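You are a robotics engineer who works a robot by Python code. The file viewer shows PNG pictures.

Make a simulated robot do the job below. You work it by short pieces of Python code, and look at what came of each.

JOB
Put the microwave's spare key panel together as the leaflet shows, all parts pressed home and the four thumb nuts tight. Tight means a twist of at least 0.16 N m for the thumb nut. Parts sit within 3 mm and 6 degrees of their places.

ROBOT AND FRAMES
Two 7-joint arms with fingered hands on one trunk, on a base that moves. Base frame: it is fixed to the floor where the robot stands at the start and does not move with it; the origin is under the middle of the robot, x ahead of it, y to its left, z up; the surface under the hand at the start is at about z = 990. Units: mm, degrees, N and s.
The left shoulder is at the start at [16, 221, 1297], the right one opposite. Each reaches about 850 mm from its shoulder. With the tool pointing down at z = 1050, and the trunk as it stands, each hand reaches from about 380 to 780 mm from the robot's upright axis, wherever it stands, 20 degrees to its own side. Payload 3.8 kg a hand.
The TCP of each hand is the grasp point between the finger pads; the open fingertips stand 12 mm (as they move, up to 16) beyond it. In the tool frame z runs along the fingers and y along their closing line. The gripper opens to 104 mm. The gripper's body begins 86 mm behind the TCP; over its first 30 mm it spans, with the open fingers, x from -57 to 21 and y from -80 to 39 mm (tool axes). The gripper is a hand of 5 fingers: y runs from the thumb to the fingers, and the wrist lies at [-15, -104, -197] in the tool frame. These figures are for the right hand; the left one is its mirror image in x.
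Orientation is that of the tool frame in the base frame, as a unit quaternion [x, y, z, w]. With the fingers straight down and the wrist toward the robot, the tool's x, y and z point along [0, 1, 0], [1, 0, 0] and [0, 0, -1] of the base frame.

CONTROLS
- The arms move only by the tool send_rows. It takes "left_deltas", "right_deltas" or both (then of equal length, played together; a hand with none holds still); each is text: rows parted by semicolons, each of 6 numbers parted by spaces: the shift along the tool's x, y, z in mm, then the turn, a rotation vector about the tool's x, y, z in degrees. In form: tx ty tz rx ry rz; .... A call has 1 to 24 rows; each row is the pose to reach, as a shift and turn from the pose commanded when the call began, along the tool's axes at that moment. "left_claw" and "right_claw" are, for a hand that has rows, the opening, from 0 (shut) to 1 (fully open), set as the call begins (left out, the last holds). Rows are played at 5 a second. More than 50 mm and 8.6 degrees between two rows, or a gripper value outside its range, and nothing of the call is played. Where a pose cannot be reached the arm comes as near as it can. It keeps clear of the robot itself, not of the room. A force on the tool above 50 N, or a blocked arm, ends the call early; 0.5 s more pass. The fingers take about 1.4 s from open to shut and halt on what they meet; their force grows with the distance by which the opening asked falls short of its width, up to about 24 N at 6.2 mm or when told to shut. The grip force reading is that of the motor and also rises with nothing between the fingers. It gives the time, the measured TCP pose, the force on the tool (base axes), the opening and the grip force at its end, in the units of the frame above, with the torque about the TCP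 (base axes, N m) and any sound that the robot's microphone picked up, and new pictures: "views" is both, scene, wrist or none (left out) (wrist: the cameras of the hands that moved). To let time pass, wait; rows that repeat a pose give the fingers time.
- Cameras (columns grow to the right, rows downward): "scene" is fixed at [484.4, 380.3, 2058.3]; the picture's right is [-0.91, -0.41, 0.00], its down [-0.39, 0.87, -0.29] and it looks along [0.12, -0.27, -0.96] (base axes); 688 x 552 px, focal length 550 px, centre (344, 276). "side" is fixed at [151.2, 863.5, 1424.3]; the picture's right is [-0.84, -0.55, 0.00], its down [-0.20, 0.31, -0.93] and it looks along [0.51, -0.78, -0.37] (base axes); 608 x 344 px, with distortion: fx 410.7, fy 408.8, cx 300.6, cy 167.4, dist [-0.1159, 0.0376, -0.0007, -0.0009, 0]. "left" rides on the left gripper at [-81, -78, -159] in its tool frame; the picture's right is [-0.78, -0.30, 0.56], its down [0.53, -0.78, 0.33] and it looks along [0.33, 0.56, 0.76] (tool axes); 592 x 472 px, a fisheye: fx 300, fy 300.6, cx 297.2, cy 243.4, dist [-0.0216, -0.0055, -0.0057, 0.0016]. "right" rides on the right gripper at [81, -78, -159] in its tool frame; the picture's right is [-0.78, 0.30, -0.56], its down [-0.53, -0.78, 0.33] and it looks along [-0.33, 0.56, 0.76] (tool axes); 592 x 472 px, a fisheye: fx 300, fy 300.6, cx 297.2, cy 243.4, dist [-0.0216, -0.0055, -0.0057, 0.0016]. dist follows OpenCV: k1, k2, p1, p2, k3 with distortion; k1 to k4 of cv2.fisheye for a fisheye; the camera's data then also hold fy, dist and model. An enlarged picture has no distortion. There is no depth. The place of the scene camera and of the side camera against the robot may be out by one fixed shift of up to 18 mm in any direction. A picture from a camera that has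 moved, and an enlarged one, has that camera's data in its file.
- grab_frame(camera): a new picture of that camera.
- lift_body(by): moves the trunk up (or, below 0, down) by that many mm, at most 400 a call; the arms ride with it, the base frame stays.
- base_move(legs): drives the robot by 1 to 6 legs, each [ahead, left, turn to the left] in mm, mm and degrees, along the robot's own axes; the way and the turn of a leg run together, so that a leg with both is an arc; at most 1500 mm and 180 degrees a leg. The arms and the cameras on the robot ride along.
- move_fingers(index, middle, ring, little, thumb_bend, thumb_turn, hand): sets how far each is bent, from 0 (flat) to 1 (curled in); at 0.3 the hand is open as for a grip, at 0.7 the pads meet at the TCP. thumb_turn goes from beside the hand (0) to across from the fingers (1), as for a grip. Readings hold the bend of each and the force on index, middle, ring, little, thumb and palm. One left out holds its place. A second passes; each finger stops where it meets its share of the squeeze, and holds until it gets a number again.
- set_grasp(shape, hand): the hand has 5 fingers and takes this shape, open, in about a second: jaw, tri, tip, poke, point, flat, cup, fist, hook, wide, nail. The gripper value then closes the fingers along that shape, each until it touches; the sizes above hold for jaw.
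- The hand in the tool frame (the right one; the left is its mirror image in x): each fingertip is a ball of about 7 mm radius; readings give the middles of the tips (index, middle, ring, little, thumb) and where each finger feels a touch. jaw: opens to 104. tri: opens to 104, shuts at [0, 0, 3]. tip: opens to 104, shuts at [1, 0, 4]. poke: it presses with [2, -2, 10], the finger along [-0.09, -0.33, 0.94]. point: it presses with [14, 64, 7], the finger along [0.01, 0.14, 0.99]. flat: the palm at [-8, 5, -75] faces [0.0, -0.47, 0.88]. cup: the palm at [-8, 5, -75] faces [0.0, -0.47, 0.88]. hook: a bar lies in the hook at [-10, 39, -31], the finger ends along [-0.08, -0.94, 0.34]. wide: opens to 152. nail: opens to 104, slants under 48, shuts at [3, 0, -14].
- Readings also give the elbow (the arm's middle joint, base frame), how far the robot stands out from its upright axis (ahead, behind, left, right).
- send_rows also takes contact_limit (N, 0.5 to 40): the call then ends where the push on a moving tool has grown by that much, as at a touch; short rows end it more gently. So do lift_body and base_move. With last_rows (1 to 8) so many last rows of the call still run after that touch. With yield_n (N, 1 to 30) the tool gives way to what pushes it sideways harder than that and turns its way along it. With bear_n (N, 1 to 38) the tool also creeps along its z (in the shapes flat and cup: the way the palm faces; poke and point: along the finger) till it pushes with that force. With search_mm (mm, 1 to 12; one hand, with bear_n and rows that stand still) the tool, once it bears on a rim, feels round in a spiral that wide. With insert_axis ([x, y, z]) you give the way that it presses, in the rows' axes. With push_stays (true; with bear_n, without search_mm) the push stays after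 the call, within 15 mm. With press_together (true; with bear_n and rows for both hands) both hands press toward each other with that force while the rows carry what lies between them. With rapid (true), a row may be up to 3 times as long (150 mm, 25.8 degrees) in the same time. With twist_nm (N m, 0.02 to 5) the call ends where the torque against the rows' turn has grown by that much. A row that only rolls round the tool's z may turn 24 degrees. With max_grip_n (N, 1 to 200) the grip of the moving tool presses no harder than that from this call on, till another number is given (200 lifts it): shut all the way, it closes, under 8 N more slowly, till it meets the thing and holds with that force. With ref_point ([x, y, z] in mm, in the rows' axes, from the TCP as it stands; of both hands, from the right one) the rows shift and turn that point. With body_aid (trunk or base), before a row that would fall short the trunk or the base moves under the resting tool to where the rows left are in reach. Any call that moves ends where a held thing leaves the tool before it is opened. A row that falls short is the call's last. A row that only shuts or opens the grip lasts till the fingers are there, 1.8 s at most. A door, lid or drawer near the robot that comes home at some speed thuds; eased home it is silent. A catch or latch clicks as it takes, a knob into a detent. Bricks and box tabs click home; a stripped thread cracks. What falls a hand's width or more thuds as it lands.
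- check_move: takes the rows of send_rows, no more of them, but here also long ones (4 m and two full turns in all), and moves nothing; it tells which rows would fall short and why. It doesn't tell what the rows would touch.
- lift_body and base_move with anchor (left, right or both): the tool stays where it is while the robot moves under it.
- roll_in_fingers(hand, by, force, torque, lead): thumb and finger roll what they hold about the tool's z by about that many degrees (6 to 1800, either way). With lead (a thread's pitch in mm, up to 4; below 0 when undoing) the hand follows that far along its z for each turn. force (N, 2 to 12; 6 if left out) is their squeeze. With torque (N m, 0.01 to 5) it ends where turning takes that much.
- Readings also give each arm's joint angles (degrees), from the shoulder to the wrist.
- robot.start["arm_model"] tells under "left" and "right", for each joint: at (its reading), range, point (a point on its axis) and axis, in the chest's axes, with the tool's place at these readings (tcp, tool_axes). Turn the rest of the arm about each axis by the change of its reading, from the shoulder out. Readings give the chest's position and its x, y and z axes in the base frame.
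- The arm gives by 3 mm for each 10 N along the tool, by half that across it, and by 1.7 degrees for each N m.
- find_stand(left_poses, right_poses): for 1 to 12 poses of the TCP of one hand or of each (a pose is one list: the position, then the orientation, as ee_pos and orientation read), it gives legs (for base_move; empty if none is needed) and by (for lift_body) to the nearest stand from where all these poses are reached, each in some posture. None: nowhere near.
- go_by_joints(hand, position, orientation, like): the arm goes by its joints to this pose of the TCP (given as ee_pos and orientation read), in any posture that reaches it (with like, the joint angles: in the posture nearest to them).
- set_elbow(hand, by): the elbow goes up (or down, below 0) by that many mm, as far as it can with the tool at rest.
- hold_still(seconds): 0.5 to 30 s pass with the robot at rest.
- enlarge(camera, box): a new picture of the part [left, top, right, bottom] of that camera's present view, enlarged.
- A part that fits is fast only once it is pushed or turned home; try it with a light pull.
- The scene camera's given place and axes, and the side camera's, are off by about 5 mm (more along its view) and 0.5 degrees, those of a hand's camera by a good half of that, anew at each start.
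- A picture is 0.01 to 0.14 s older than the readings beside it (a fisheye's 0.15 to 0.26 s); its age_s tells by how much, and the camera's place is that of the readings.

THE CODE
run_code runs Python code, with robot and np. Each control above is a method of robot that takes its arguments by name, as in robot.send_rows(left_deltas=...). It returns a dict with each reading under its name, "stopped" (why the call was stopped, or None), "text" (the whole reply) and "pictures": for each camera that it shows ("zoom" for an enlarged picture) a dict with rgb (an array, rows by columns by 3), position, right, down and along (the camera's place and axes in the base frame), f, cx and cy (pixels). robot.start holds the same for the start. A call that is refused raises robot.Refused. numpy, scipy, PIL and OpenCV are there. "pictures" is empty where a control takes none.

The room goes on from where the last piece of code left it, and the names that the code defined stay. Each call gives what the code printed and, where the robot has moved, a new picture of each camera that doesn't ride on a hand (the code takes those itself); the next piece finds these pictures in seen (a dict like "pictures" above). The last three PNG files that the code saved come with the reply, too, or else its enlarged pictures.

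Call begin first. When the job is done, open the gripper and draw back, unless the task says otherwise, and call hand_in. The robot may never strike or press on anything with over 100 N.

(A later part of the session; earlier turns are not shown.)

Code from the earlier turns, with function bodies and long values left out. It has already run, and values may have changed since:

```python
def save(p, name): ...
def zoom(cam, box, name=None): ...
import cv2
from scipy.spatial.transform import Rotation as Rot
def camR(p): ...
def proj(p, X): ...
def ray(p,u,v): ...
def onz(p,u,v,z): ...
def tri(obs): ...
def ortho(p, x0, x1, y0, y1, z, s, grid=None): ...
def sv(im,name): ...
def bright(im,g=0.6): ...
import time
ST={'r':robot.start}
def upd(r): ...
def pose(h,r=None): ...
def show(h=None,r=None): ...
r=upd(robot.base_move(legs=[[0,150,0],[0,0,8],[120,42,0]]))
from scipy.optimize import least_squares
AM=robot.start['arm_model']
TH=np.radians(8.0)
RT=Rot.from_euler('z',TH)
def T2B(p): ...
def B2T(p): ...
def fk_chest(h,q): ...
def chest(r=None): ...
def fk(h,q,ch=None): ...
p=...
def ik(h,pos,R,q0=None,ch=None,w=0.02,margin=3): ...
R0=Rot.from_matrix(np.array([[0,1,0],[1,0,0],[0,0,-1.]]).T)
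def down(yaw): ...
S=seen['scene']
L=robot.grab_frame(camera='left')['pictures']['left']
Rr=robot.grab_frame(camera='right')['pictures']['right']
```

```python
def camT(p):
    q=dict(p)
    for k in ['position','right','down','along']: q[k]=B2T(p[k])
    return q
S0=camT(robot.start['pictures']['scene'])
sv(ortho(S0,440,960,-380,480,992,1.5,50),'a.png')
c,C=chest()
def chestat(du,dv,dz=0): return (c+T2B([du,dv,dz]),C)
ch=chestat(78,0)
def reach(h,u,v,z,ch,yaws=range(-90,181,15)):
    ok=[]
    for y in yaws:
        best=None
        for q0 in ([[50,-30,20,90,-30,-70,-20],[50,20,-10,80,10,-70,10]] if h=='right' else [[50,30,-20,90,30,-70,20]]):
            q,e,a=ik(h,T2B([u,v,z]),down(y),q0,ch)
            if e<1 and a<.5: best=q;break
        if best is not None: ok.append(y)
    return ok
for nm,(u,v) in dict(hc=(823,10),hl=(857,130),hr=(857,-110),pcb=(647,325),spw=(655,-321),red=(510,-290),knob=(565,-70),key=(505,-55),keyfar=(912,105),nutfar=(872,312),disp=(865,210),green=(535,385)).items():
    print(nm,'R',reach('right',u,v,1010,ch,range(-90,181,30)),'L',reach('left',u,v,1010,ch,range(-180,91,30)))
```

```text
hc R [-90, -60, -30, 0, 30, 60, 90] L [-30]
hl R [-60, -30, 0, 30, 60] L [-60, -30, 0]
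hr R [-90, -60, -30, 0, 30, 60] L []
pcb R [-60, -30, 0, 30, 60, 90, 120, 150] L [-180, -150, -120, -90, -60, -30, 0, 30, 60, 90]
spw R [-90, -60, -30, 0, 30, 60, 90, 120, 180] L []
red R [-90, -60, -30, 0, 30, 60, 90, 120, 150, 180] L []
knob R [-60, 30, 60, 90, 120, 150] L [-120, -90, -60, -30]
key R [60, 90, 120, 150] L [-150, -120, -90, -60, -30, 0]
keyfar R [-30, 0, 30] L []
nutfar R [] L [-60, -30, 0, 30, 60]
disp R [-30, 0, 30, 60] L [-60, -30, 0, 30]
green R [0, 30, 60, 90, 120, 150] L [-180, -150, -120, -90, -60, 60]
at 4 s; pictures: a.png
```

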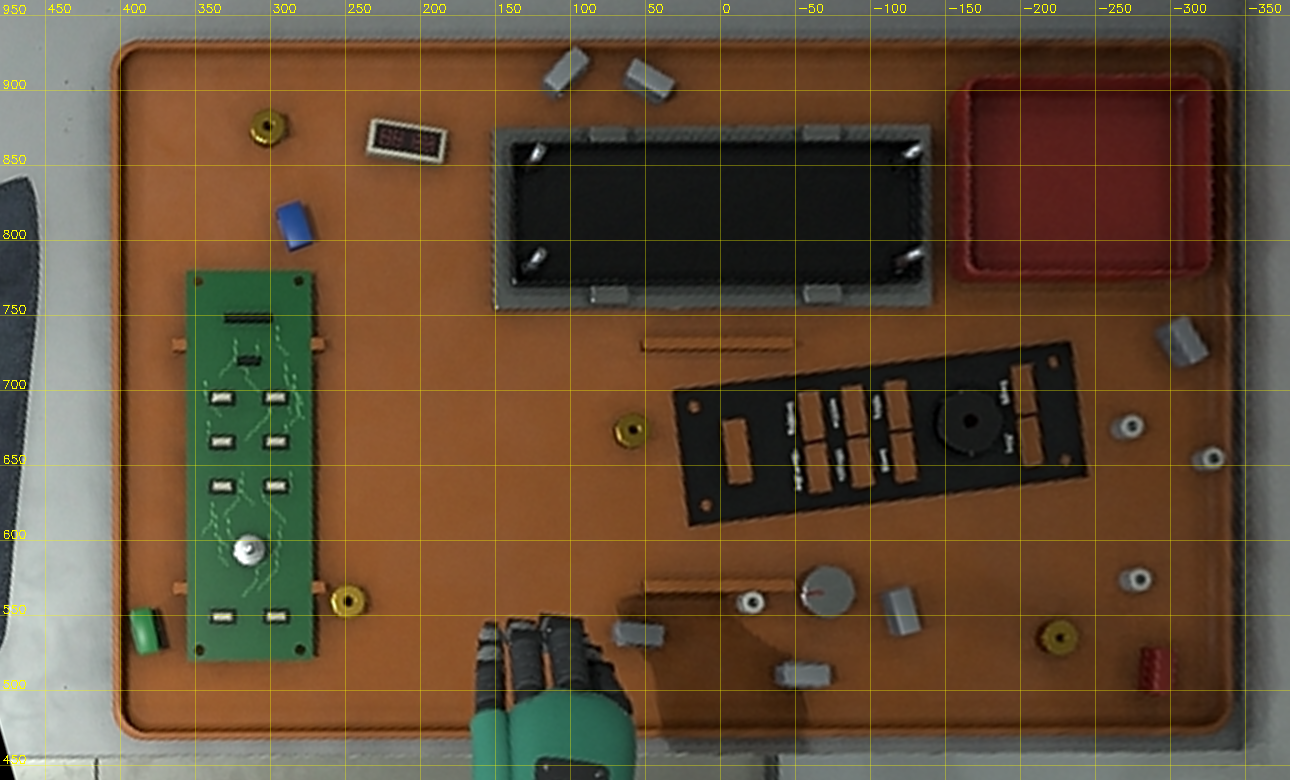

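```python
def P(h,r=None):
    p,R=pose(h,r); return B2T(p), RT.inv()*R
def D(yaw,tx=0,ty=0):  # table-frame orientation, fingers down, then tilted about tool x, y
    return Rot.from_euler('z',np.radians(yaw))*R0*Rot.from_rotvec(np.radians([tx,ty,0]))
def ypr(R):
    M=R.as_matrix(); y=M[:,1]; z=M[:,2]
    return np.degrees(np.arctan2(y[1],y[0])), np.degrees(z[:2])
def st(h=None):
    r=ST['r']
    for hh in ([h] if h else ['left','right']):
        p,R=P(hh); yw,tl=ypr(R)
        print(f"{hh} T{np.round(p,1)} yaw {yw:.1f} lean{np.round(tl,1)} F{np.round(B2T(r[hh+'_contact_force']),1)} M{np.round(B2T(r[hh+'_moment']),2)} w {r[hh+'_gripper_width']} ff {r[hh+'_finger forces']} J{np.round(r[hh+'_joint angles']).astype(int)} elb{np.round(B2T(r[hh+'_elbow'])).astype(int)}")
def rows_to(h,wps,step=35,rstep=7,start=None,nmin=1):
    p0,Rs=start or P(h); rows=[]; pp,Rp=p0,Rs
    for (p,R) in wps:
        p=np.array(p,float); R=R if R is not None else Rp
        rv=(Rp.inv()*R).as_rotvec()
        n=max(nmin,int(np.ceil(np.linalg.norm(p-pp)/step)),int(np.ceil(np.degrees(np.linalg.norm(rv))/rstep)))
        for i in range(1,n+1):
            rows.append((pp+(p-pp)*i/n, Rp*Rot.from_rotvec(rv*i/n)))
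        pp,Rp=p,R
    return rows
def fmt(rows,start):
    p0,Rs=start
    return '; '.join(' '.join('%.2f'%v for v in np.r_[Rs.inv().apply(p-p0),np.degrees((Rs.inv()*R).as_rotvec())]) for p,R in rows)
def check(h,wps):
    s=P(h); rows=[(np.array(p,float),R) for p,R in wps]
    return robot.check_move(**{h+'_deltas':fmt(rows,s)})['text']
def go(h,p,R=None,step=35,rstep=7,claw=None,via=(),fine=0,**kw):
    R=R if R is not None else P(h)[1]
    rows=rows_to(h,list(via)+[(p,R)],step,rstep)
    while rows:
        part,rows=rows[:24],rows[24:]
        a={h+'_deltas':fmt(part,P(h))}
        if claw is not None: a[h+'_claw']=claw
        r=upd(robot.send_rows(**a,**kw))
        if r['stopped']: return r
    for i in range(fine):
        pm,Rm=P(h)
        if np.linalg.norm(pm-p)<0.25 and np.degrees((Rm.inv()*R).magnitude())<0.15: break
        r=upd(robot.send_rows(**{h+'_deltas':fmt([(np.array(p,float),R)],P(h))},**kw))
    pm,Rm=P(h); e=np.linalg.norm(pm-p); a=np.degrees((Rm.inv()*R).magnitude())
    if e>2.5 or a>1.5: print('SHORT',h,round(e,1),round(a,1))
    return r
def grab(cam): return camT(robot.grab_frame(camera=cam)['pictures'][cam])
r=upd(robot.base_move(legs=[[77,0,0]],contact_limit=10)); st(); print(B2T(r['robot x, y, heading'][:2]+[0]),r['robot x, y, heading'])
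r=go('right',[700,40,1150],D(0)); st('right'); print(r['text'])
```

```text
left T[ 660.1  402.9 1220.3] yaw -0.1 lean[-0.1 -0.1] F[ 0.8 -0.3  0.2] M[-0.05  0.02  0.01] w 103.7 ff [0.0, 0.0, 0.0, 0.0, 0.0, 0.1] J[  58   51  -29  124   57 -107   46] elb[ 411  631 1212]
right T[ 791.6   29.2 1286.6] yaw 0.0 lean[0. 0.] F[ 0.3 -0.  -0.2] M[-0.01  0.01  0.01] w 103.7 ff [0.0, 0.1, 0.1, 0.0, 0.1, 0.0] J[  69    7  -14   87   14 -115   14] elb[ 511  -60 1213]
[215.212 194.845   0.   ] [186.0, 222.9, 8.0]
SHORT right 3.8 0.3
right T[ 697.1   37.9 1151. ] yaw 0.0 lean[0.2 0.1] F[-0.3 -0.5 -0.1] M[-0.02 -0.02  0.01] w 103.6 ff [0.1, 0.0, 0.0, 0.1, 0.0, 0.0] J[  40   18  -19  119   19 -113   28] elb[ 426 -111 1096]
time_s: 7.0
left_ee_pos: [594.2, 490.7, 1220.5]
left_orientation: [0.657, 0.754, 0.0, 0.0]
left_contact_force: [0.6, 0.1, -0.2]
left_moment: [-0.02, 0.0, 0.0]
left_gripper_width: 103.7
left_gripper_force: 0.0
left_shape: jaw
left_bend: [0.3, 0.3, 0.3, 0.3, 0.3, 0.97]
left_finger forces: [0.1, 0.0, 0.1, 0.0, 0.0, 0.0]
left_fingertips: [[-5.4, 57.7, 3.0], [11.3, 59.2, 4.1], [27.8, 60.6, 0.4], [42.7, 56.8, -18.9], [-0.1, -58.6, 1.6]]
left_joint angles: [57.8, 50.8, -28.8, 124.2, 56.7, -106.7, 45.9]
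left_elbow: [319.7, 681.7, 1211.6]
right_ee_pos: [685.0, 134.5, 1151.0]
right_orientation: [0.656, 0.755, 0.002, 0.001]
right_contact_force: [-0.2, -0.5, -0.1]
right_moment: [-0.02, -0.02, 0.01]
right_gripper_width: 103.6
right_gripper_force: 0.1
right_shape: jaw
right_bend: [0.3, 0.3, 0.3, 0.3, 0.3, 0.97]
right_finger forces: [0.1, 0.0, 0.0, 0.1, 0.0, 0.0]
right_fingertips: [[6.4, 58.0, 3.5], [-10.8, 59.4, 4.2], [-28.3, 59.2, -0.2], [-43.3, 56.7, -19.5], [-0.1, -59.4, 2.2]]
right_joint angles: [40.0, 18.3, -19.3, 118.7, 19.3, -112.8, 27.6]
right_elbow: [437.8, -50.6, 1096.5]
right joints allow a turn about the tool's z of: [140.0, -210.0]
trunk travel left (down, up): [-368.0, 88.0]
robot x, y, heading: [185.9, 222.9, 8.0]
stands out: [558.0, 346.0, 518.0, 369.0]
chest position: [162.8, 215.2, 1298.3]
chest axes: [[0.99, 0.1395, -0.0218], [-0.1396, 0.9902, 0.0], [0.0216, 0.003, 0.9998]]
at 7 s; pictures: scene, side
```

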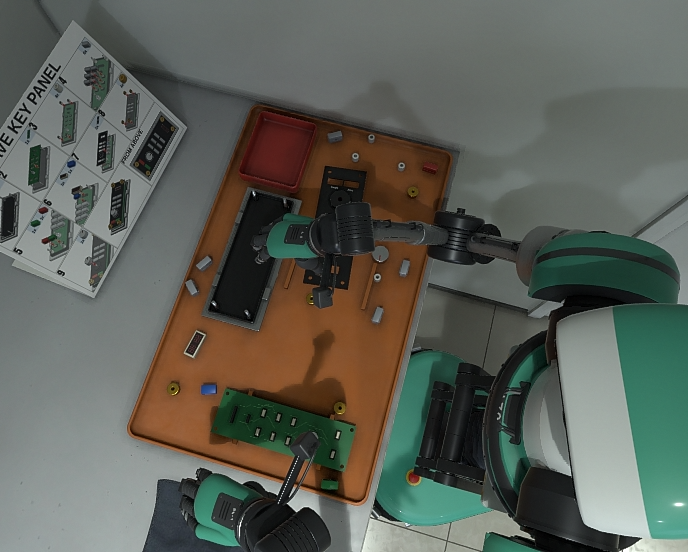

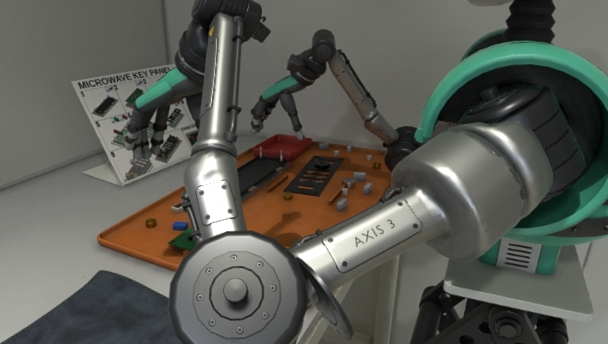

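```python
r=upd(robot.set_elbow(hand='right',by=70)); st('right')
r=go('right',[700,40,1150],D(0),fine=2); st('right')
def claw(h,c,n=1,**kw):
    return upd(robot.send_rows(**{h+'_deltas':'; '.join(['0 0 0 0 0 0']*n),h+'_claw':c},**kw))
FT={}
for sh in ['jaw','tri','tip','nail']:
    upd(robot.set_grasp(shape=sh,hand='right'))
    for c_ in [1,.8,.45,.35,.25,.15,0]:
        r=claw('right',c_,2); FT[sh,c_]=r['right_fingertips']
        print(sh,c_,r['right_gripper_width'],r['right_fingertips'],r['right_bend'])
r=claw('right',.25,2)
Rr=grab('right'); sv(bright(Rr['rgb']),'a.png')
Lp=grab('left'); sv(bright(Lp['rgb']),'b.png')
p,R=P('right'); print(R.inv().apply(Rr['position']-p), R.inv().apply(camR(Rr)))
```

```text
right T[ 697.3   37.6 1151.2] yaw 0.0 lean[-0.  -0.2] F[-0.1  0.1 -0.4] M[ 0.01 -0.04  0.  ] w 103.6 ff [0.0, 0.1, 0.0, 0.0, 0.1, 0.0] J[  52   38  -36  118   40 -103   46] elb[ 433 -194 1163]
right T[ 698.6   40.7 1150.2] yaw 0.0 lean[-0.2  0.6] F[-0.2 -0.4  0.2] M[-0.02  0.02  0.  ] w 103.6 ff [0.1, 0.1, 0.0, 0.0, 0.0, 0.0] J[  52   38  -36  118   40 -103   46] elb[ 431 -193 1162]
jaw 1 103.6 [[6.4, 58.0, 3.5], [-10.8, 59.4, 4.2], [-28.3, 59.2, -0.2], [-43.3, 56.7, -19.5], [-0.1, -59.4, 2.2]] [0.3, 0.3, 0.3, 0.3, 0.3, 0.97]
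jaw 0.8 83.0 [[6.5, 47.4, 3.9], [-12.0, 48.7, 3.9], [-26.3, 49.0, -0.1], [-42.8, 46.8, -15.1], [0.0, -48.9, 2.6]] [0.38, 0.38, 0.38, 0.41, 0.39, 0.98]
jaw 0.45 46.7 [[5.6, 30.0, 4.5], [-10.9, 30.0, 4.5], [-27.0, 31.2, -0.2], [-42.7, 32.7, -12.5], [0.9, -31.1, 3.1]] [0.52, 0.52, 0.52, 0.52, 0.52, 1.0]
jaw 0.35 38.0 [[5.5, 25.3, 3.7], [-10.9, 24.9, 4.9], [-26.6, 25.4, 0.2], [-43.2, 27.3, -11.8], [0.0, -25.3, 2.8]] [0.56, 0.56, 0.56, 0.56, 0.55, 1.0]
jaw 0.25 27.9 [[5.7, 19.9, 3.0], [-11.8, 20.4, 3.1], [-27.2, 20.7, 0.2], [-42.4, 23.1, -11.8], [-0.6, -21.3, 2.2]] [0.6, 0.6, 0.6, 0.6, 0.59, 1.0]
jaw 0.15 14.8 [[6.2, 14.8, 4.6], [-11.0, 14.5, 4.1], [-27.0, 15.0, -1.0], [-41.3, 18.0, -11.2], [0.2, -14.9, 3.7]] [0.64, 0.64, 0.64, 0.64, 0.64, 1.0]
jaw 0 0.0 [[7.8, 3.7, 3.8], [-10.6, 2.1, 2.5], [-27.4, 4.3, 0.2], [-41.7, 5.8, -11.6], [-0.5, -3.3, 1.7]] [0.7, 0.71, 0.71, 0.71, 0.71, 1.0]
tri 1 95.8 [[8.2, 57.8, 2.7], [-8.6, 58.5, 4.4], [-24.6, -7.2, -55.1], [-35.8, -7.9, -61.5], [-0.1, -60.1, 1.2]] [0.31, 0.3, 0.95, 0.96, 0.34, 0.97]
tri 0.8 84.7 [[7.4, 49.3, 4.3], [-9.7, 49.5, 4.1], [-24.6, -7.2, -55.1], [-36.0, -8.6, -61.8], [0.1, -48.7, 2.5]] [0.38, 0.37, 0.95, 0.96, 0.37, 0.98]
tri 0.45 46.3 [[8.5, 30.0, 3.7], [-8.9, 29.5, 3.9], [-24.4, -6.5, -55.3], [-37.2, -7.7, -61.5], [-0.1, -30.1, 2.9]] [0.52, 0.52, 0.95, 0.96, 0.52, 1.0]
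tri 0.35 34.8 [[7.9, 26.5, 3.8], [-8.5, 26.3, 4.4], [-24.4, -6.5, -55.3], [-36.4, -7.8, -60.8], [-0.6, -26.2, 2.6]] [0.55, 0.56, 0.95, 0.96, 0.57, 1.0]
tri 0.25 24.6 [[7.9, 19.2, 4.1], [-9.4, 20.2, 3.9], [-25.3, -6.9, -55.5], [-36.6, -7.5, -62.1], [-0.2, -20.9, 3.0]] [0.6, 0.6, 0.95, 0.96, 0.61, 1.0]
tri 0.15 14.6 [[8.4, 14.2, 4.3], [-9.2, 13.6, 2.7], [-25.3, -6.9, -55.5], [-35.9, -8.3, -62.4], [0.3, -13.3, 2.4]] [0.65, 0.65, 0.95, 0.96, 0.65, 1.0]
tri 0 0.0 [[6.3, 3.1, 3.7], [-7.4, 1.4, 3.2], [-24.9, -6.7, -58.7], [-36.1, -8.9, -63.3], [-0.6, -3.4, 2.0]] [0.71, 0.71, 0.97, 0.98, 0.7, 1.0]
tip 1 96.8 [[0.6, 58.0, 1.6], [-9.4, -2.8, -47.4], [-24.8, -6.8, -56.2], [-35.9, -8.2, -61.7], [0.4, -59.4, 1.3]] [0.31, 0.93, 0.95, 0.96, 0.3, 0.97]
tip 0.8 81.5 [[0.3, 47.7, 4.3], [-8.9, -4.4, -47.1], [-23.0, -6.5, -54.6], [-35.9, -8.2, -61.7], [-0.9, -49.8, 2.5]] [0.38, 0.93, 0.95, 0.96, 0.39, 0.99]
tip 0.45 47.4 [[0.8, 30.1, 4.1], [-8.9, -4.4, -47.1], [-25.4, -6.6, -55.2], [-35.9, -8.2, -61.7], [0.4, -31.4, 3.0]] [0.52, 0.93, 0.95, 0.96, 0.51, 1.0]
tip 0.35 38.5 [[1.0, 24.8, 4.4], [-8.9, -4.4, -47.1], [-25.8, -6.9, -55.7], [-35.9, -8.2, -61.7], [-0.5, -25.7, 1.8]] [0.56, 0.93, 0.95, 0.96, 0.55, 1.0]
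tip 0.25 24.3 [[0.0, 20.3, 4.7], [-8.9, -4.4, -47.1], [-24.7, -7.3, -55.9], [-35.6, -8.3, -61.4], [-0.4, -21.5, 3.1]] [0.59, 0.93, 0.95, 0.96, 0.6, 1.0]
tip 0.15 15.5 [[1.1, 13.4, 3.8], [-8.9, -4.4, -47.1], [-25.0, -6.6, -55.5], [-36.5, -8.7, -61.7], [0.7, -15.5, 2.2]] [0.65, 0.93, 0.95, 0.96, 0.64, 1.0]
tip 0 0.2 [[1.5, 2.7, 3.9], [-10.0, -4.1, -51.6], [-24.4, -6.8, -59.0], [-35.8, -6.7, -65.5], [-4.0, -3.4, 1.7]] [0.71, 0.96, 0.98, 0.99, 0.7, 1.0]
nail 1 94.9 [[0.6, 56.2, 2.7], [-9.3, -4.4, -46.7], [-24.5, -7.5, -55.6], [-36.4, -8.3, -61.9], [0.8, -59.4, 0.7]] [0.31, 0.93, 0.95, 0.96, 0.35, 0.97]
nail 0.8 89.5 [[0.4, 49.2, 4.7], [-9.3, -4.4, -46.7], [-24.5, -7.5, -55.6], [-36.0, -7.9, -62.9], [0.3, -47.9, 2.9]] [0.35, 0.93, 0.95, 0.96, 0.38, 0.98]
nail 0.45 45.7 [[0.3, 29.5, -13.5], [-9.3, -4.4, -46.7], [-24.5, -7.5, -55.6], [-36.0, -7.9, -62.9], [1.4, -31.2, -13.7]] [0.6, 0.93, 0.95, 0.96, 0.39, 1.0]
nail 0.35 36.5 [[2.2, 25.0, -12.9], [-9.3, -4.4, -46.7], [-24.5, -7.5, -55.6], [-36.0, -7.9, -62.9], [2.2, -26.3, -15.3]] [0.67, 0.93, 0.95, 0.96, 0.46, 1.0]
nail 0.25 26.1 [[2.0, 19.0, -13.7], [-9.3, -4.4, -46.7], [-24.5, -7.6, -55.5], [-36.0, -7.9, -62.9], [1.5, -21.4, -15.2]] [0.71, 0.93, 0.95, 0.96, 0.5, 1.0]
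nail 0.15 15.0 [[3.0, 14.6, -12.2], [-9.3, -4.4, -46.7], [-24.8, -6.2, -55.0], [-37.2, -8.5, -61.8], [3.2, -15.7, -14.7]] [0.73, 0.93, 0.95, 0.96, 0.5, 1.0]
nail 0 0.0 [[3.9, 3.9, -14.0], [-8.8, -4.0, -49.0], [-25.3, -6.1, -57.7], [-36.1, -8.2, -62.9], [2.9, -7.3, -14.3]] [0.76, 0.94, 0.96, 0.97, 0.52, 1.0]
[  79.864  -79.112 -159.717] [[-0.775  0.296 -0.558]
 [-0.535 -0.778  0.331]
 [-0.336  0.555  0.761]]
at 49 s; pictures: scene, side, a.png, b.png
```

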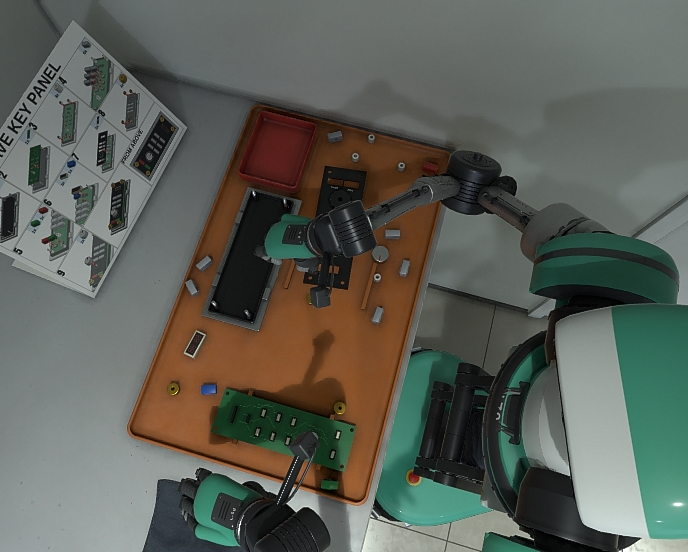

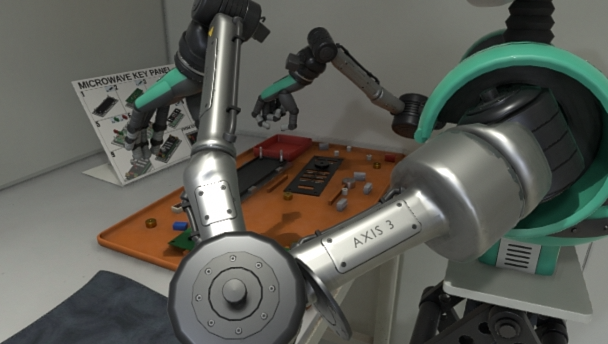

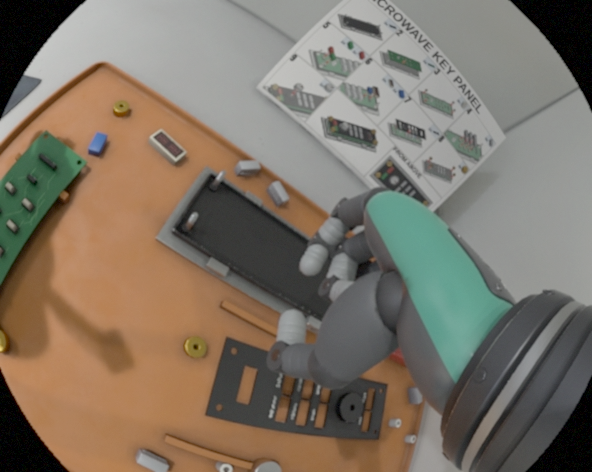

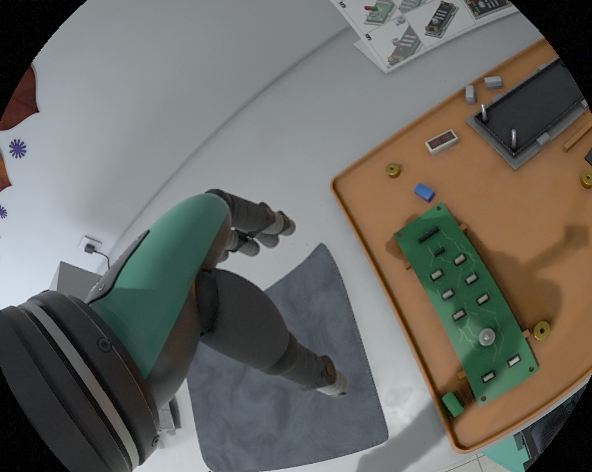

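```python
upd(robot.set_grasp(shape='tip',hand='right'))
def camrel(h):
    c=grab(h); p,R=P(h); return R.inv().apply(c['position']-p), np.degrees((R.inv()*Rot.from_matrix(camR(c).T)).as_rotvec()), c['position']
for d in [(0,0,0),(5,0,0),(-5,0,0),(0,5,0),(0,-5,0),(0,0,5),(0,0,-5),(1,0,0),(1,0,0),(-1,0,0),(-1,0,0),(0,0,0),(0,0,0)]:
    r=upd(robot.send_rows(right_deltas='%g %g %g 0 0 0'%d))
    p,R=P('right'); print(d,np.round(p,1),np.round(ypr(R)[0],2),np.round(ypr(R)[1],2),*[np.round(a,2) for a in camrel('right')],r['time_s'])
print(r['right_orientation'])
```

```text
(0, 0, 0) [ 698.7   40.7 1150.2] 0.03 [-0.2   0.58] [  79.86  -79.11 -159.72] [-38.73  38.35 143.62] [ 620.08  118.86 1311.  ] 49.9
(5, 0, 0) [ 699.3   45.7 1151.6] 0.03 [-0.2   0.58] [  81.32  -77.29 -159.61] [-38.73  38.44 143.63] [ 622.51  125.38 1312.3 ] 50.5
(-5, 0, 0) [ 698.6   40.9 1149.9] 0.03 [-0.2   0.58] [  80.28  -77.74 -159.62] [-38.75  38.4  143.53] [ 621.38  119.48 1310.6 ] 51.1
(0, 5, 0) [ 704.6   41.9 1151.1] 0.03 [-0.2   0.58] [  80.08  -77.06 -159.22] [-38.69  38.43 143.67] [ 628.06  120.36 1311.4 ] 51.8
(0, -5, 0) [ 699.    40.3 1150.2] 0.03 [-0.13  0.5 ] [  80.08  -77.83 -159.94] [-38.6   38.53 143.62] [ 621.5   118.96 1311.  ] 52.3
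(0, 0, 5) [ 698.8   41.5 1146. ] 0.03 [-0.2   0.58] [  80.8   -77.77 -161.01] [-38.72  38.4  143.68] [ 621.53  120.57 1308.1 ] 52.7
(0, 0, -5) [ 699.3   40.7 1151.2] 0.03 [-0.2   0.58] [  80.52  -77.4  -159.02] [-38.71  38.52 143.53] [ 622.39  119.54 1311.3 ] 53.2
(1, 0, 0) [ 699.8   41.5 1152.2] 0.03 [-0.2   0.58] [  80.07  -79.28 -158.21] [-38.65  38.5  143.49] [ 621.04  119.94 1311.5 ] 53.6
(1, 0, 0) [ 699.9   43.2 1150.7] 0.03 [-0.2   0.58] [  81.45  -78.89 -160.  ] [-38.73  38.46 143.61] [ 621.57  122.99 1311.8 ] 54.2
(-1, 0, 0) [ 698.7   43.4 1151. ] 0.03 [-0.2   0.58] [  79.47  -77.85 -158.73] [-38.71  38.37 143.53] [ 621.41  121.2  1310.8 ] 55.0
(-1, 0, 0) [ 698.8   40.7 1150.3] 0.03 [-0.2   0.58] [  80.69  -79.2  -160.21] [-38.7   38.48 143.58] [ 620.1   119.76 1311.6 ] 55.5
(0, 0, 0) [ 698.8   40.7 1150.4] 0.03 [-0.2   0.58] [  80.69  -79.2  -160.21] [-38.69  38.49 143.58] [ 620.1   119.76 1311.7 ] 55.8
(0, 0, 0) [ 698.9   40.7 1150.4] 0.03 [-0.2   0.58] [  80.7   -79.3  -160.21] [-38.71  38.49 143.58] [ 620.1   119.76 1311.7 ] 56.1
[0.656, 0.755, 0.002, -0.005]
at 56 s; pictures: scene, side
```

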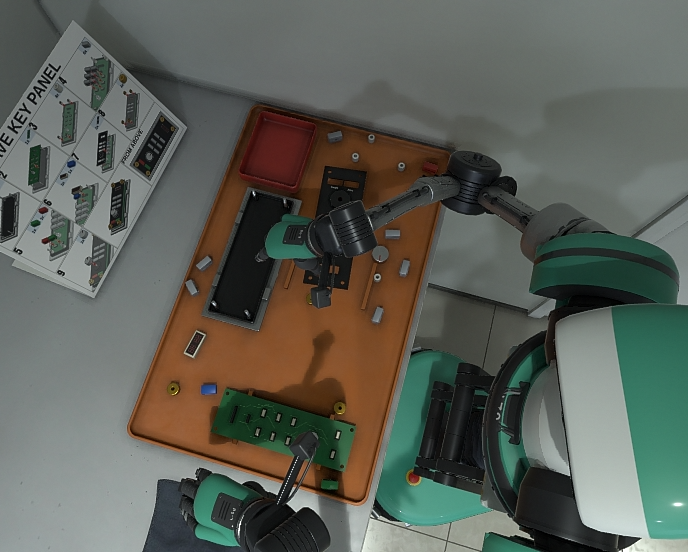

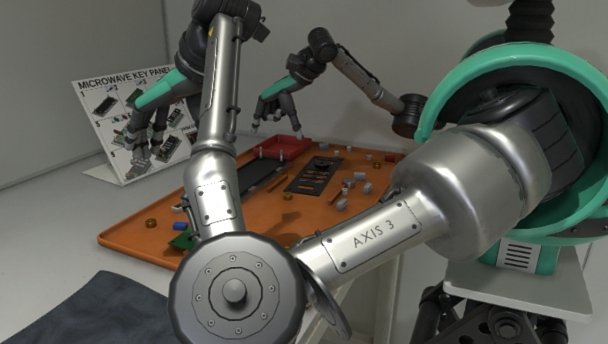

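```python
CMD={}; NS={}
def sync(h):
    CMD[h]=P(h); NS[h]=1
def _after(h,target,r,fuse=True):
    pm,Rm=P(h)
    if r['stopped'] or target is None or np.linalg.norm(pm-target[0])>4:
        sync(h); return
    p,R=target
    if fuse:
        NS[h]+=1; k=max(1/NS[h],0.15)
        p=p+k*(pm-p); R=R*Rot.from_rotvec(k*(R.inv()*Rm).as_rotvec())
    CMD[h]=(np.array(p,float),R)
def elbow_ok(h):
    e=B2T(ST['r'][h+'_elbow'])
    bad=(e[2]<1075 and e[0]>370) or e[1]<-265
    if bad: print('ELBOW',h,np.round(e))
    return not bad
def go(h,p,R=None,step=35,rstep=7,claw=None,via=(),fuse=True,chunk=24,**kw):
    p=np.array(p,float); R=R if R is not None else CMD[h][1]
    rows=rows_to(h,list(via)+[(p,R)],step,rstep,start=CMD[h])
    while rows:
        part,rows=rows[:chunk],rows[chunk:]
        a={h+'_deltas':fmt(part,CMD[h])}
        if claw is not None: a[h+'_claw']=claw
        r=upd(robot.send_rows(**a,**kw))
        pm,Rm=P(h); e=np.linalg.norm(pm-part[-1][0]); an=np.degrees((Rm.inv()*part[-1][1]).magnitude())
        _after(h,part[-1],r,fuse)
        if r['stopped']: return r
        if e>4 or an>2: print('SHORT',h,round(e,1),round(an,1)); sync(h); return r
        if not elbow_ok(h) and rows: raise RuntimeError('elbow')
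    return r
def rel(h,d,**kw): return go(h,CMD[h][0]+np.array(d,float),**kw)
sync('left'); sync('right')
def look(cam,X,half=12,base=None,minbox=98):
    b=base or grab(cam); X=np.array(X,float)
    c=np.array([[a,b_,c_] for a in(-1,1) for b_ in(-1,1) for c_ in(-.5,.5)])*half+X
    if (camR(b)@(X-b['position']))[2]<10: return None
    uv=proj(b,c); m=proj(b,X)[0]; H,W=b['rgb'].shape[:2]
    if not(8<m[0]<W-8 and 8<m[1]<H-8): return None
    s=max(np.ptp(uv,axis=0).max(),minbox)/2
    box=[max(0,m[0]-s),max(0,m[1]-s),min(W,m[0]+s),min(H,m[1]+s)]
    try: return camT(robot.enlarge(camera=cam,box=[int(round(x)) for x in box])['pictures']['zoom'])
    except robot.Refused as e: print(e); return None
def patch(p,X,half,s=8): return ortho(p,X[0]-half,X[0]+half,X[1]-half,X[1]+half,X[2],s)
def mosaic(ims,cols,size=None):
    if size: ims=[cv2.resize(np.asarray(i),(size,size),interpolation=cv2.INTER_AREA) for i in ims]
    h=max(i.shape[0] for i in ims); w=max(i.shape[1] for i in ims); rows=-(-len(ims)//cols)
    M=np.zeros((rows*h,cols*w,3),np.uint8)
    for k,i in enumerate(ims): M[k//cols*h:k//cols*h+i.shape[0],k%cols*w:k%cols*w+i.shape[1]]=i
    return M
LM={'ph1':[689,18,992],'ph2':[623,9,992],'ph3':[719,-222,992],'ph4':[653,-230,992],'pw0':[659,-11,992],
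 'bh1':[772,348,1000],'bh2':[772,281,1000],'bh3':[527,348,1000],'bh4':[527,280,1000],
 'n1':[875,302,1002],'n2':[559,248,1002],'n3':[672,60,1002],'n4':[535,-225,1002]}
go('right',[720,60,1120],D(0)); st('right')
b=grab('right'); ims=[]
for k,X in LM.items():
    p=look('right',X,base=b)
    if p is not None:
        im=bright(patch(p,X,20,5)).copy(); cv2.putText(im,k,(2,12),0,.5,(255,255,0),1); ims.append(im)
sv(mosaic(ims,5),'a.png')
```

```text
right T[ 718.    61.1 1119.2] yaw -0.1 lean[-0.2  0. ] F[-0.1  1.1 -0.2] M[ 0.02 -0.01  0.01] w 103.9 ff [0.0, 0.1, 0.0, 0.1, 0.0, 0.1] J[ 51  34 -40 113  35 -99  46] elb[ 440 -176 1152]
at 57 s; pictures: scene, side, a.png
```

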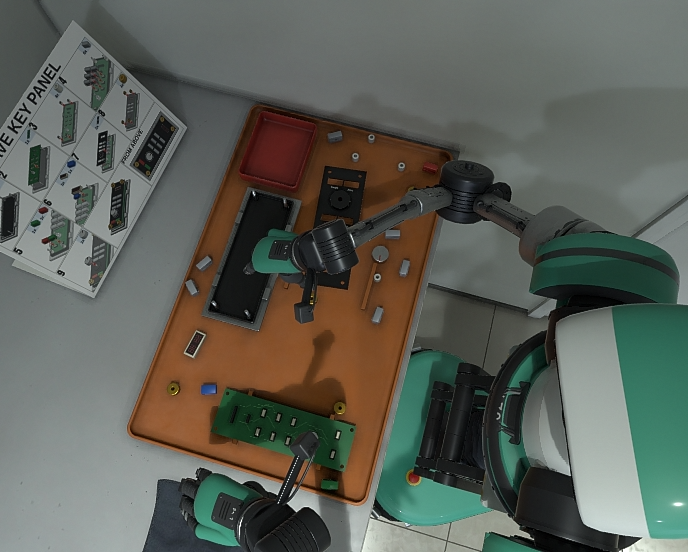

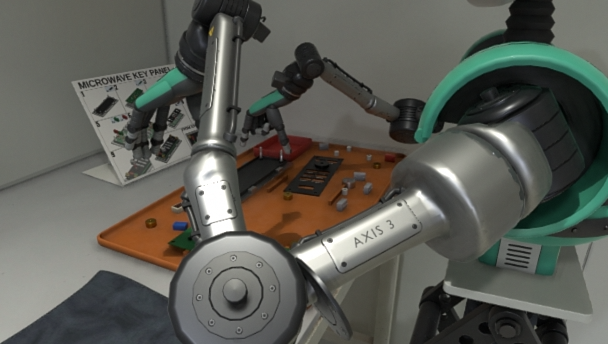

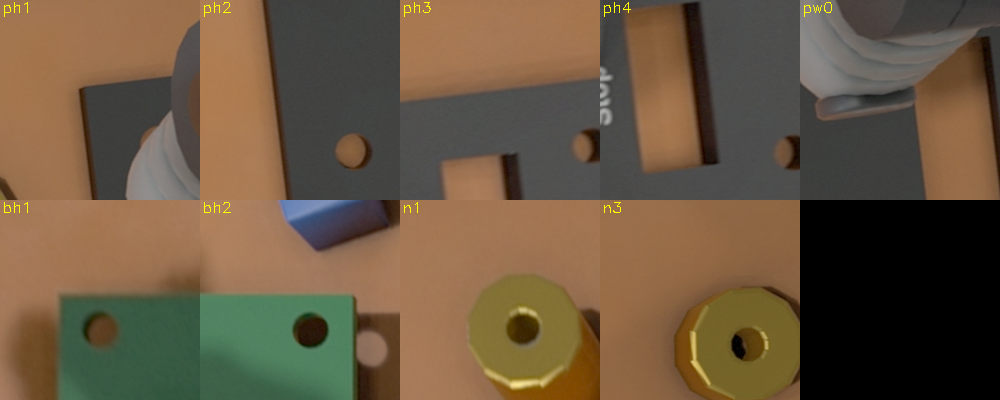

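```python
go('left',[700,520,1200],D(0)); st('left')
LM={'t1':[672,-57,992],'t2':[635,-61,992],'t3':[675,-86,992],'t4':[640,-90,992],'t5':[678,-115,992],'t6':[643,-119,992],'t7':[689,-199,992],'t8':[654,-202,992],
 'bh1':[766,348,1000],'bh2':[766,279,1000],'bh3':[521,346,1000],'bh4':[521,278,1000],
 'n1':[869,298,1002],'n2':[553,243,1002],'n3':[663,51,1002],'n4':[525,-235,1002],
 's1':[850,120,1030],'s2':[780,120,1030],'s3':[850,-122,1030],'s4':[780,-122,1030],'disp':[860,205,1002]}
SV=[]
def survey(cam,half=22):
    b=grab(cam); d={}
    for k,X in LM.items():
        p=look(cam,X,half,base=b)
        if p is not None: d[k]=p
    SV.append(dict(cam=cam,base=b,pics=d,tcp=P(cam) if cam in CMD else None,cmd=CMD.get(cam)))
    return d
t=time.time()
claw('right',0.1)
for u,v,z,y,tx,ty in [(720,60,1120,0,0,0),(790,-20,1100,0,0,0),(780,130,1090,0,0,0),(700,200,1100,30,0,0),(700,100,1100,60,0,0)]:
    go('right',[u,v,z],D(y,tx,ty),chunk=6); st('right'); print(list(survey('right')),time.time()-t)
```

```text
left T[ 701.   519.2 1200. ] yaw -0.1 lean[-0.  -0.2] F[ 0.3 -0.6 -0.5] M[ 0.   -0.04 -0.02] w 103.7 ff [0.1, 0.0, 0.0, 0.0, 0.0, 0.0] J[ 51  66 -24 112  64 -90  30] elb[ 349  674 1230]
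right T[ 720.7   59.7 1120.9] yaw -0.0 lean[ 0.1 -0.3] F[-0.2  0.2  0.2] M[-0.02  0.02 -0.03] w 8.6 ff [0.0, 0.0, 0.0, 0.0, 0.0, 0.1] J[ 52  34 -40 113  35 -99  46] elb[ 443 -180 1153]
['t1', 't2', 't3', 't4', 't5', 't6', 't7', 't8', 'bh1', 'bh2', 'n1', 'n3', 's1', 's2', 's3', 's4', 'disp'] 19.807974338531494
right T[ 791.2  -19.5 1100.2] yaw 0.0 lean[ 0.1 -0.4] F[0.5 1.3 0.2] M[0.   0.   0.04] w 9.1 ff [0.0, 0.0, 0.0, 0.0, 0.0, 0.1] J[ 52  38 -37  98  39 -86  33] elb[ 433 -198 1165]
['t1', 't3', 't5', 't7', 'n1', 'n3', 's1', 's2', 's3', 's4', 'disp'] 32.75549101829529
right T[ 781.4  130.4 1091.8] yaw -0.0 lean[-0.2  0. ] F[ 0.5  0.  -0.2] M[-0.02 -0.01  0.04] w 9.1 ff [0.0, 0.0, 0.1, 0.0, 0.0, 0.1] J[ 58  20 -48  94  28 -92  46] elb[ 475 -109 1156]
['t5', 't7', 'bh1', 'bh2', 'n1', 'n3', 's1', 's2', 's3', 's4', 'disp'] 44.18201661109924
right T[ 700.6  200.  1099.8] yaw 30.0 lean[-0.1 -0.1] F[ 0.4 -0.4 -0.5] M[-0.01  0.01  0.02] w 9.1 ff [0.1, 0.0, 0.0, 0.0, 0.1, 0.1] J[ 55  21 -49 107  40 -89  29] elb[ 472 -115 1146]
['bh1', 'bh2', 'bh4', 'n1', 'n2', 'n3', 's1', 's2', 's3', 's4', 'disp'] 55.06519865989685
right T[ 700.4  100.  1100.2] yaw 60.0 lean[ 0.4 -0. ] F[ 0.3 -0.8  0.3] M[ 0.    0.   -0.01] w 9.1 ff [0.1, 0.1, 0.0, 0.0, 0.0, 0.0] J[ 50  36 -38 104  70 -82 -13] elb[ 434 -189 1150]
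['bh1', 'bh2', 'bh3', 'bh4', 'n1', 'n2', 'n3', 's1', 's2', 'disp'] 65.30008912086487
at 67 s; pictures: scene, side, 184_zoom.png, 185_zoom.png, 186_zoom.png
```

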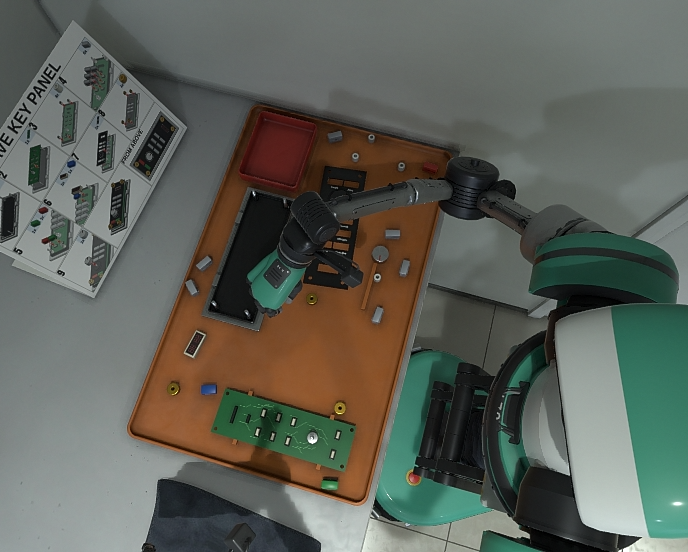

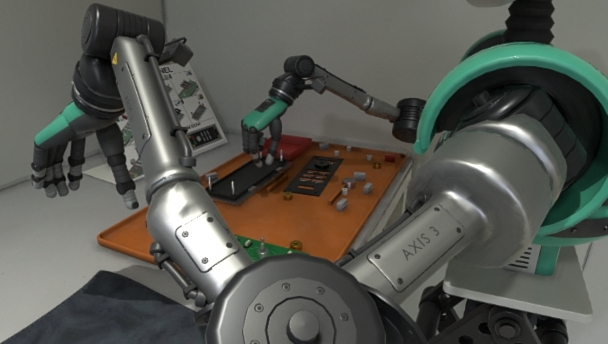

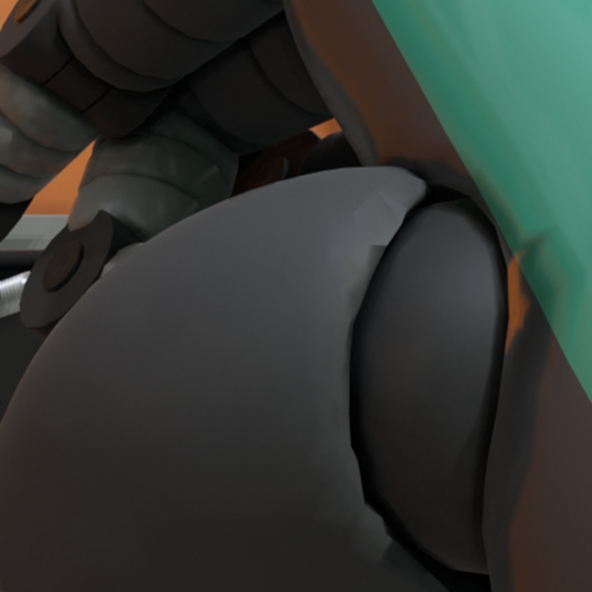

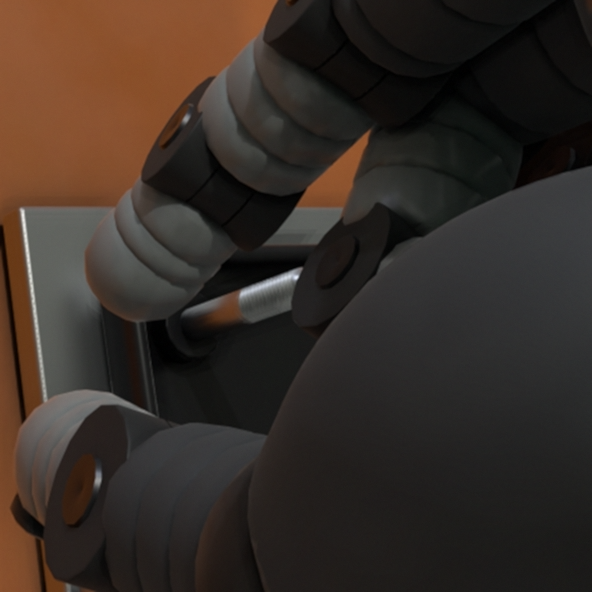

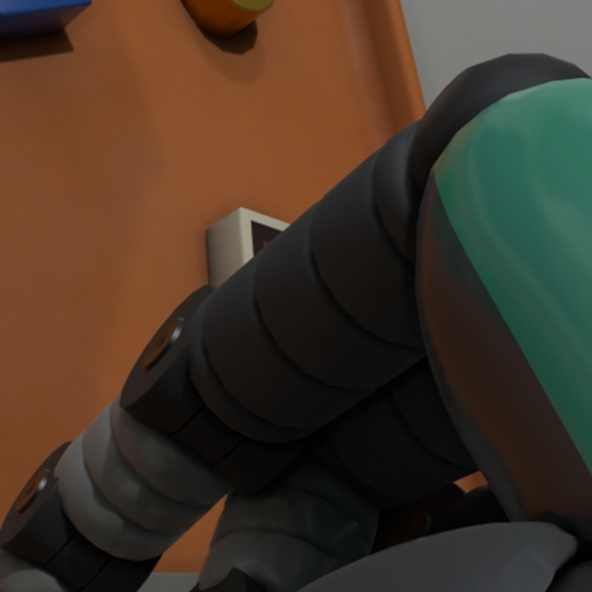

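```python
def tiny(): sv(np.zeros((8,8,3),np.uint8),'t.png')
t=time.time()
for u,v,z,y,tx,ty in [(700,230,1100,90,0,0),(780,180,1120,70,0,0),(760,150,1130,20,20,0),(740,100,1130,0,0,20),(700,-20,1100,-25,0,0),(760,-90,1110,-20,0,0),(680,-80,1110,0,0,0)]:
    go('right',[u,v,z],D(y,tx,ty),chunk=6); st('right'); print(list(survey('right')),round(time.time()-t))
tiny()
```

```text
right T[ 699.2  229.3 1100.5] yaw 90.1 lean[0.1 0.1] F[0.  0.1 0. ] M[-0.01 -0.04  0.02] w 9.1 ff [0.0, 0.1, 0.1, 0.1, 0.1, 0.0] J[ 62  15 -47  82  77 -87 -38] elb[ 492  -82 1171]
['bh1', 'bh2', 'bh3', 'bh4', 'n1', 'n2', 's2', 'disp'] 9
right T[ 780.8  181.  1119.6] yaw 70.2 lean[-0.2 -0.2] F[-0.3 -0.1 -0.3] M[-0.05  0.04  0.03] w 9.1 ff [0.0, 0.1, 0.0, 0.0, 0.0, 0.2] J[ 67  16 -44  71  71 -83 -30] elb[ 501  -89 1199]
['bh1', 'bh2', 'bh3', 'bh4', 'n1', 'n2', 'n3', 's1', 's2', 'disp'] 19
right T[ 759.1  149.1 1129.5] yaw 19.9 lean[-18.4  -6.7] F[-0.3  0.3 -0.1] M[-0.02  0.02  0.02] w 9.1 ff [0.0, 0.0, 0.0, 0.0, 0.1, 0.0] J[  73   14  -52   74   53 -100   25] elb[ 511  -79 1224]
['t1', 't2', 't3', 't5', 'bh1', 'bh2', 'bh4', 'n1', 'n2', 'n3', 's1', 's2', 's3', 's4', 'disp'] 36
right T[ 740.7   99.  1129.4] yaw 0.3 lean[ 0.  19.4] F[-0.2 -0.4 -0.3] M[0.   0.03 0.02] w 9.1 ff [0.0, 0.0, 0.1, 0.1, 0.0, 0.0] J[ 50  36 -38 110  46 -83  53] elb[ 431 -187 1156]
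['t1', 't3', 't5', 't7', 't8', 'bh1', 'bh2', 'bh4', 'n1', 'n2', 'n3', 's1', 's2', 's3', 's4', 'disp'] 52
right T[ 700.5  -20.1 1101.1] yaw -24.9 lean[ 0.1 -0.1] F[-0.3  0.6  0.6] M[ 0.01 -0.01  0.03] w 9.1 ff [0.0, 0.0, 0.0, 0.0, 0.0, 0.1] J[  49   46  -42  119   32 -105   68] elb[ 411 -225 1165]
['t1', 't2', 't3', 't4', 't5', 't6', 't7', 't8', 'n3', 'n4', 's1', 's2', 's3', 's4', 'disp'] 68
right T[ 759.5  -90.7 1110.3] yaw -19.9 lean[0. 0.] F[-0.7  0.3  0.6] M[-0.03 -0.01  0.  ] w 9.2 ff [0.1, 0.1, 0.0, 0.0, 0.0, 0.1] J[ 52  50 -39 105  38 -92  52] elb[ 403 -239 1189]
['t1', 't2', 't3', 't4', 't5', 't6', 't7', 't8', 'n3', 's1', 's2', 's3', 's4'] 82
ELBOW right [ 329. -290. 1215.]
right T[ 680.6  -80.6 1112.2] yaw 0.0 lean[ 0.1 -0.2] F[-0.  -0.1  0.6] M[-0.01  0.01  0.  ] w 9.2 ff [0.0, 0.0, 0.0, 0.0, 0.0, 0.1] J[ 39  67 -30 123  54 -81  42] elb[ 329 -290 1215]
['t1', 't2', 't3', 't4', 't5', 't6', 't7', 't8', 'bh1', 'bh2', 'n1', 'n3', 's1', 's2', 's3', 's4', 'disp'] 99
at 78 s; pictures: scene, side, t.png
```

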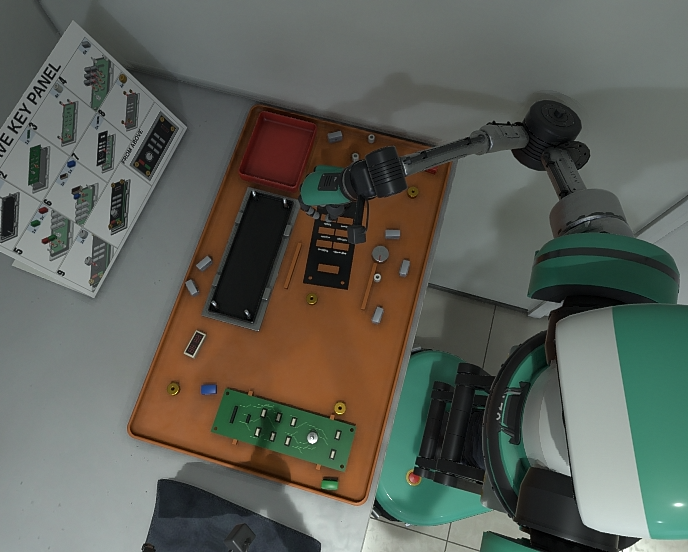

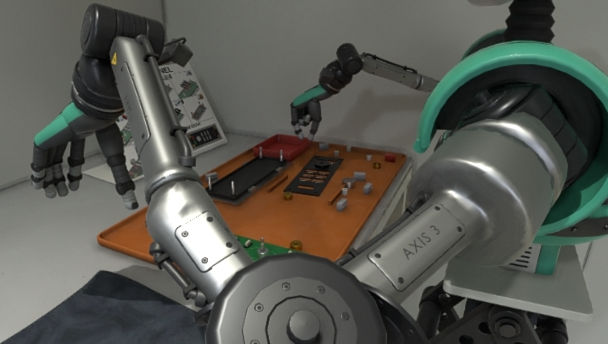

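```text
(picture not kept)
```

```python
print(ST['r']['stands out'])
r=upd(robot.base_move(legs=[[0,52,0]])); sync('left'); sync('right'); st(); print(B2T(r['robot x, y, heading'][:2]+[0]),r['robot x, y, heading'],r['stands out'])
def pm(keys,half=16,s=3):
    rows=[]
    for k in keys:
        for v in SV:
            if k in v['pics']:
                im=bright(patch(v['pics'][k],LM[k],half,s)).copy()
            else: im=np.zeros((int(2*half*s),int(2*half*s),3),np.uint8)
            cv2.putText(im,k,(2,10),0,.35,(255,255,0),1); rows.append(im)
    return mosaic(rows,len(SV))
sv(pm(['t1','t3','t5','t7','bh1','bh2','bh4','n1','n2','n3','disp']),'a.png')
```

```text
[562.0, 346.0, 560.0, 562.0]
left T[ 701.1  570.3 1200.1] yaw -0.1 lean[0. 0.] F[0.2 0.1 0.1] M[-0.01 -0.03  0.01] w 103.7 ff [0.0, 0.0, 0.1, 0.1, 0.1, 0.1] J[ 50  66 -24 112  64 -89  30] elb[ 347  726 1230]
right T[ 679.4  -27.9 1110. ] yaw 0.0 lean[-0.  -0.2] F[ 0.2 -0.  -0.1] M[-0.   -0.01 -0.02] w 9.2 ff [0.1, 0.0, 0.0, 0.0, 0.1, 0.1] J[ 38  67 -30 123  54 -81  42] elb[ 330 -241 1214]
[214.744 238.939   0.   ] [179.4, 266.5, 7.8] [562.0, 346.0, 560.0, 562.0]
at 79 s; pictures: scene, side, a.png
```

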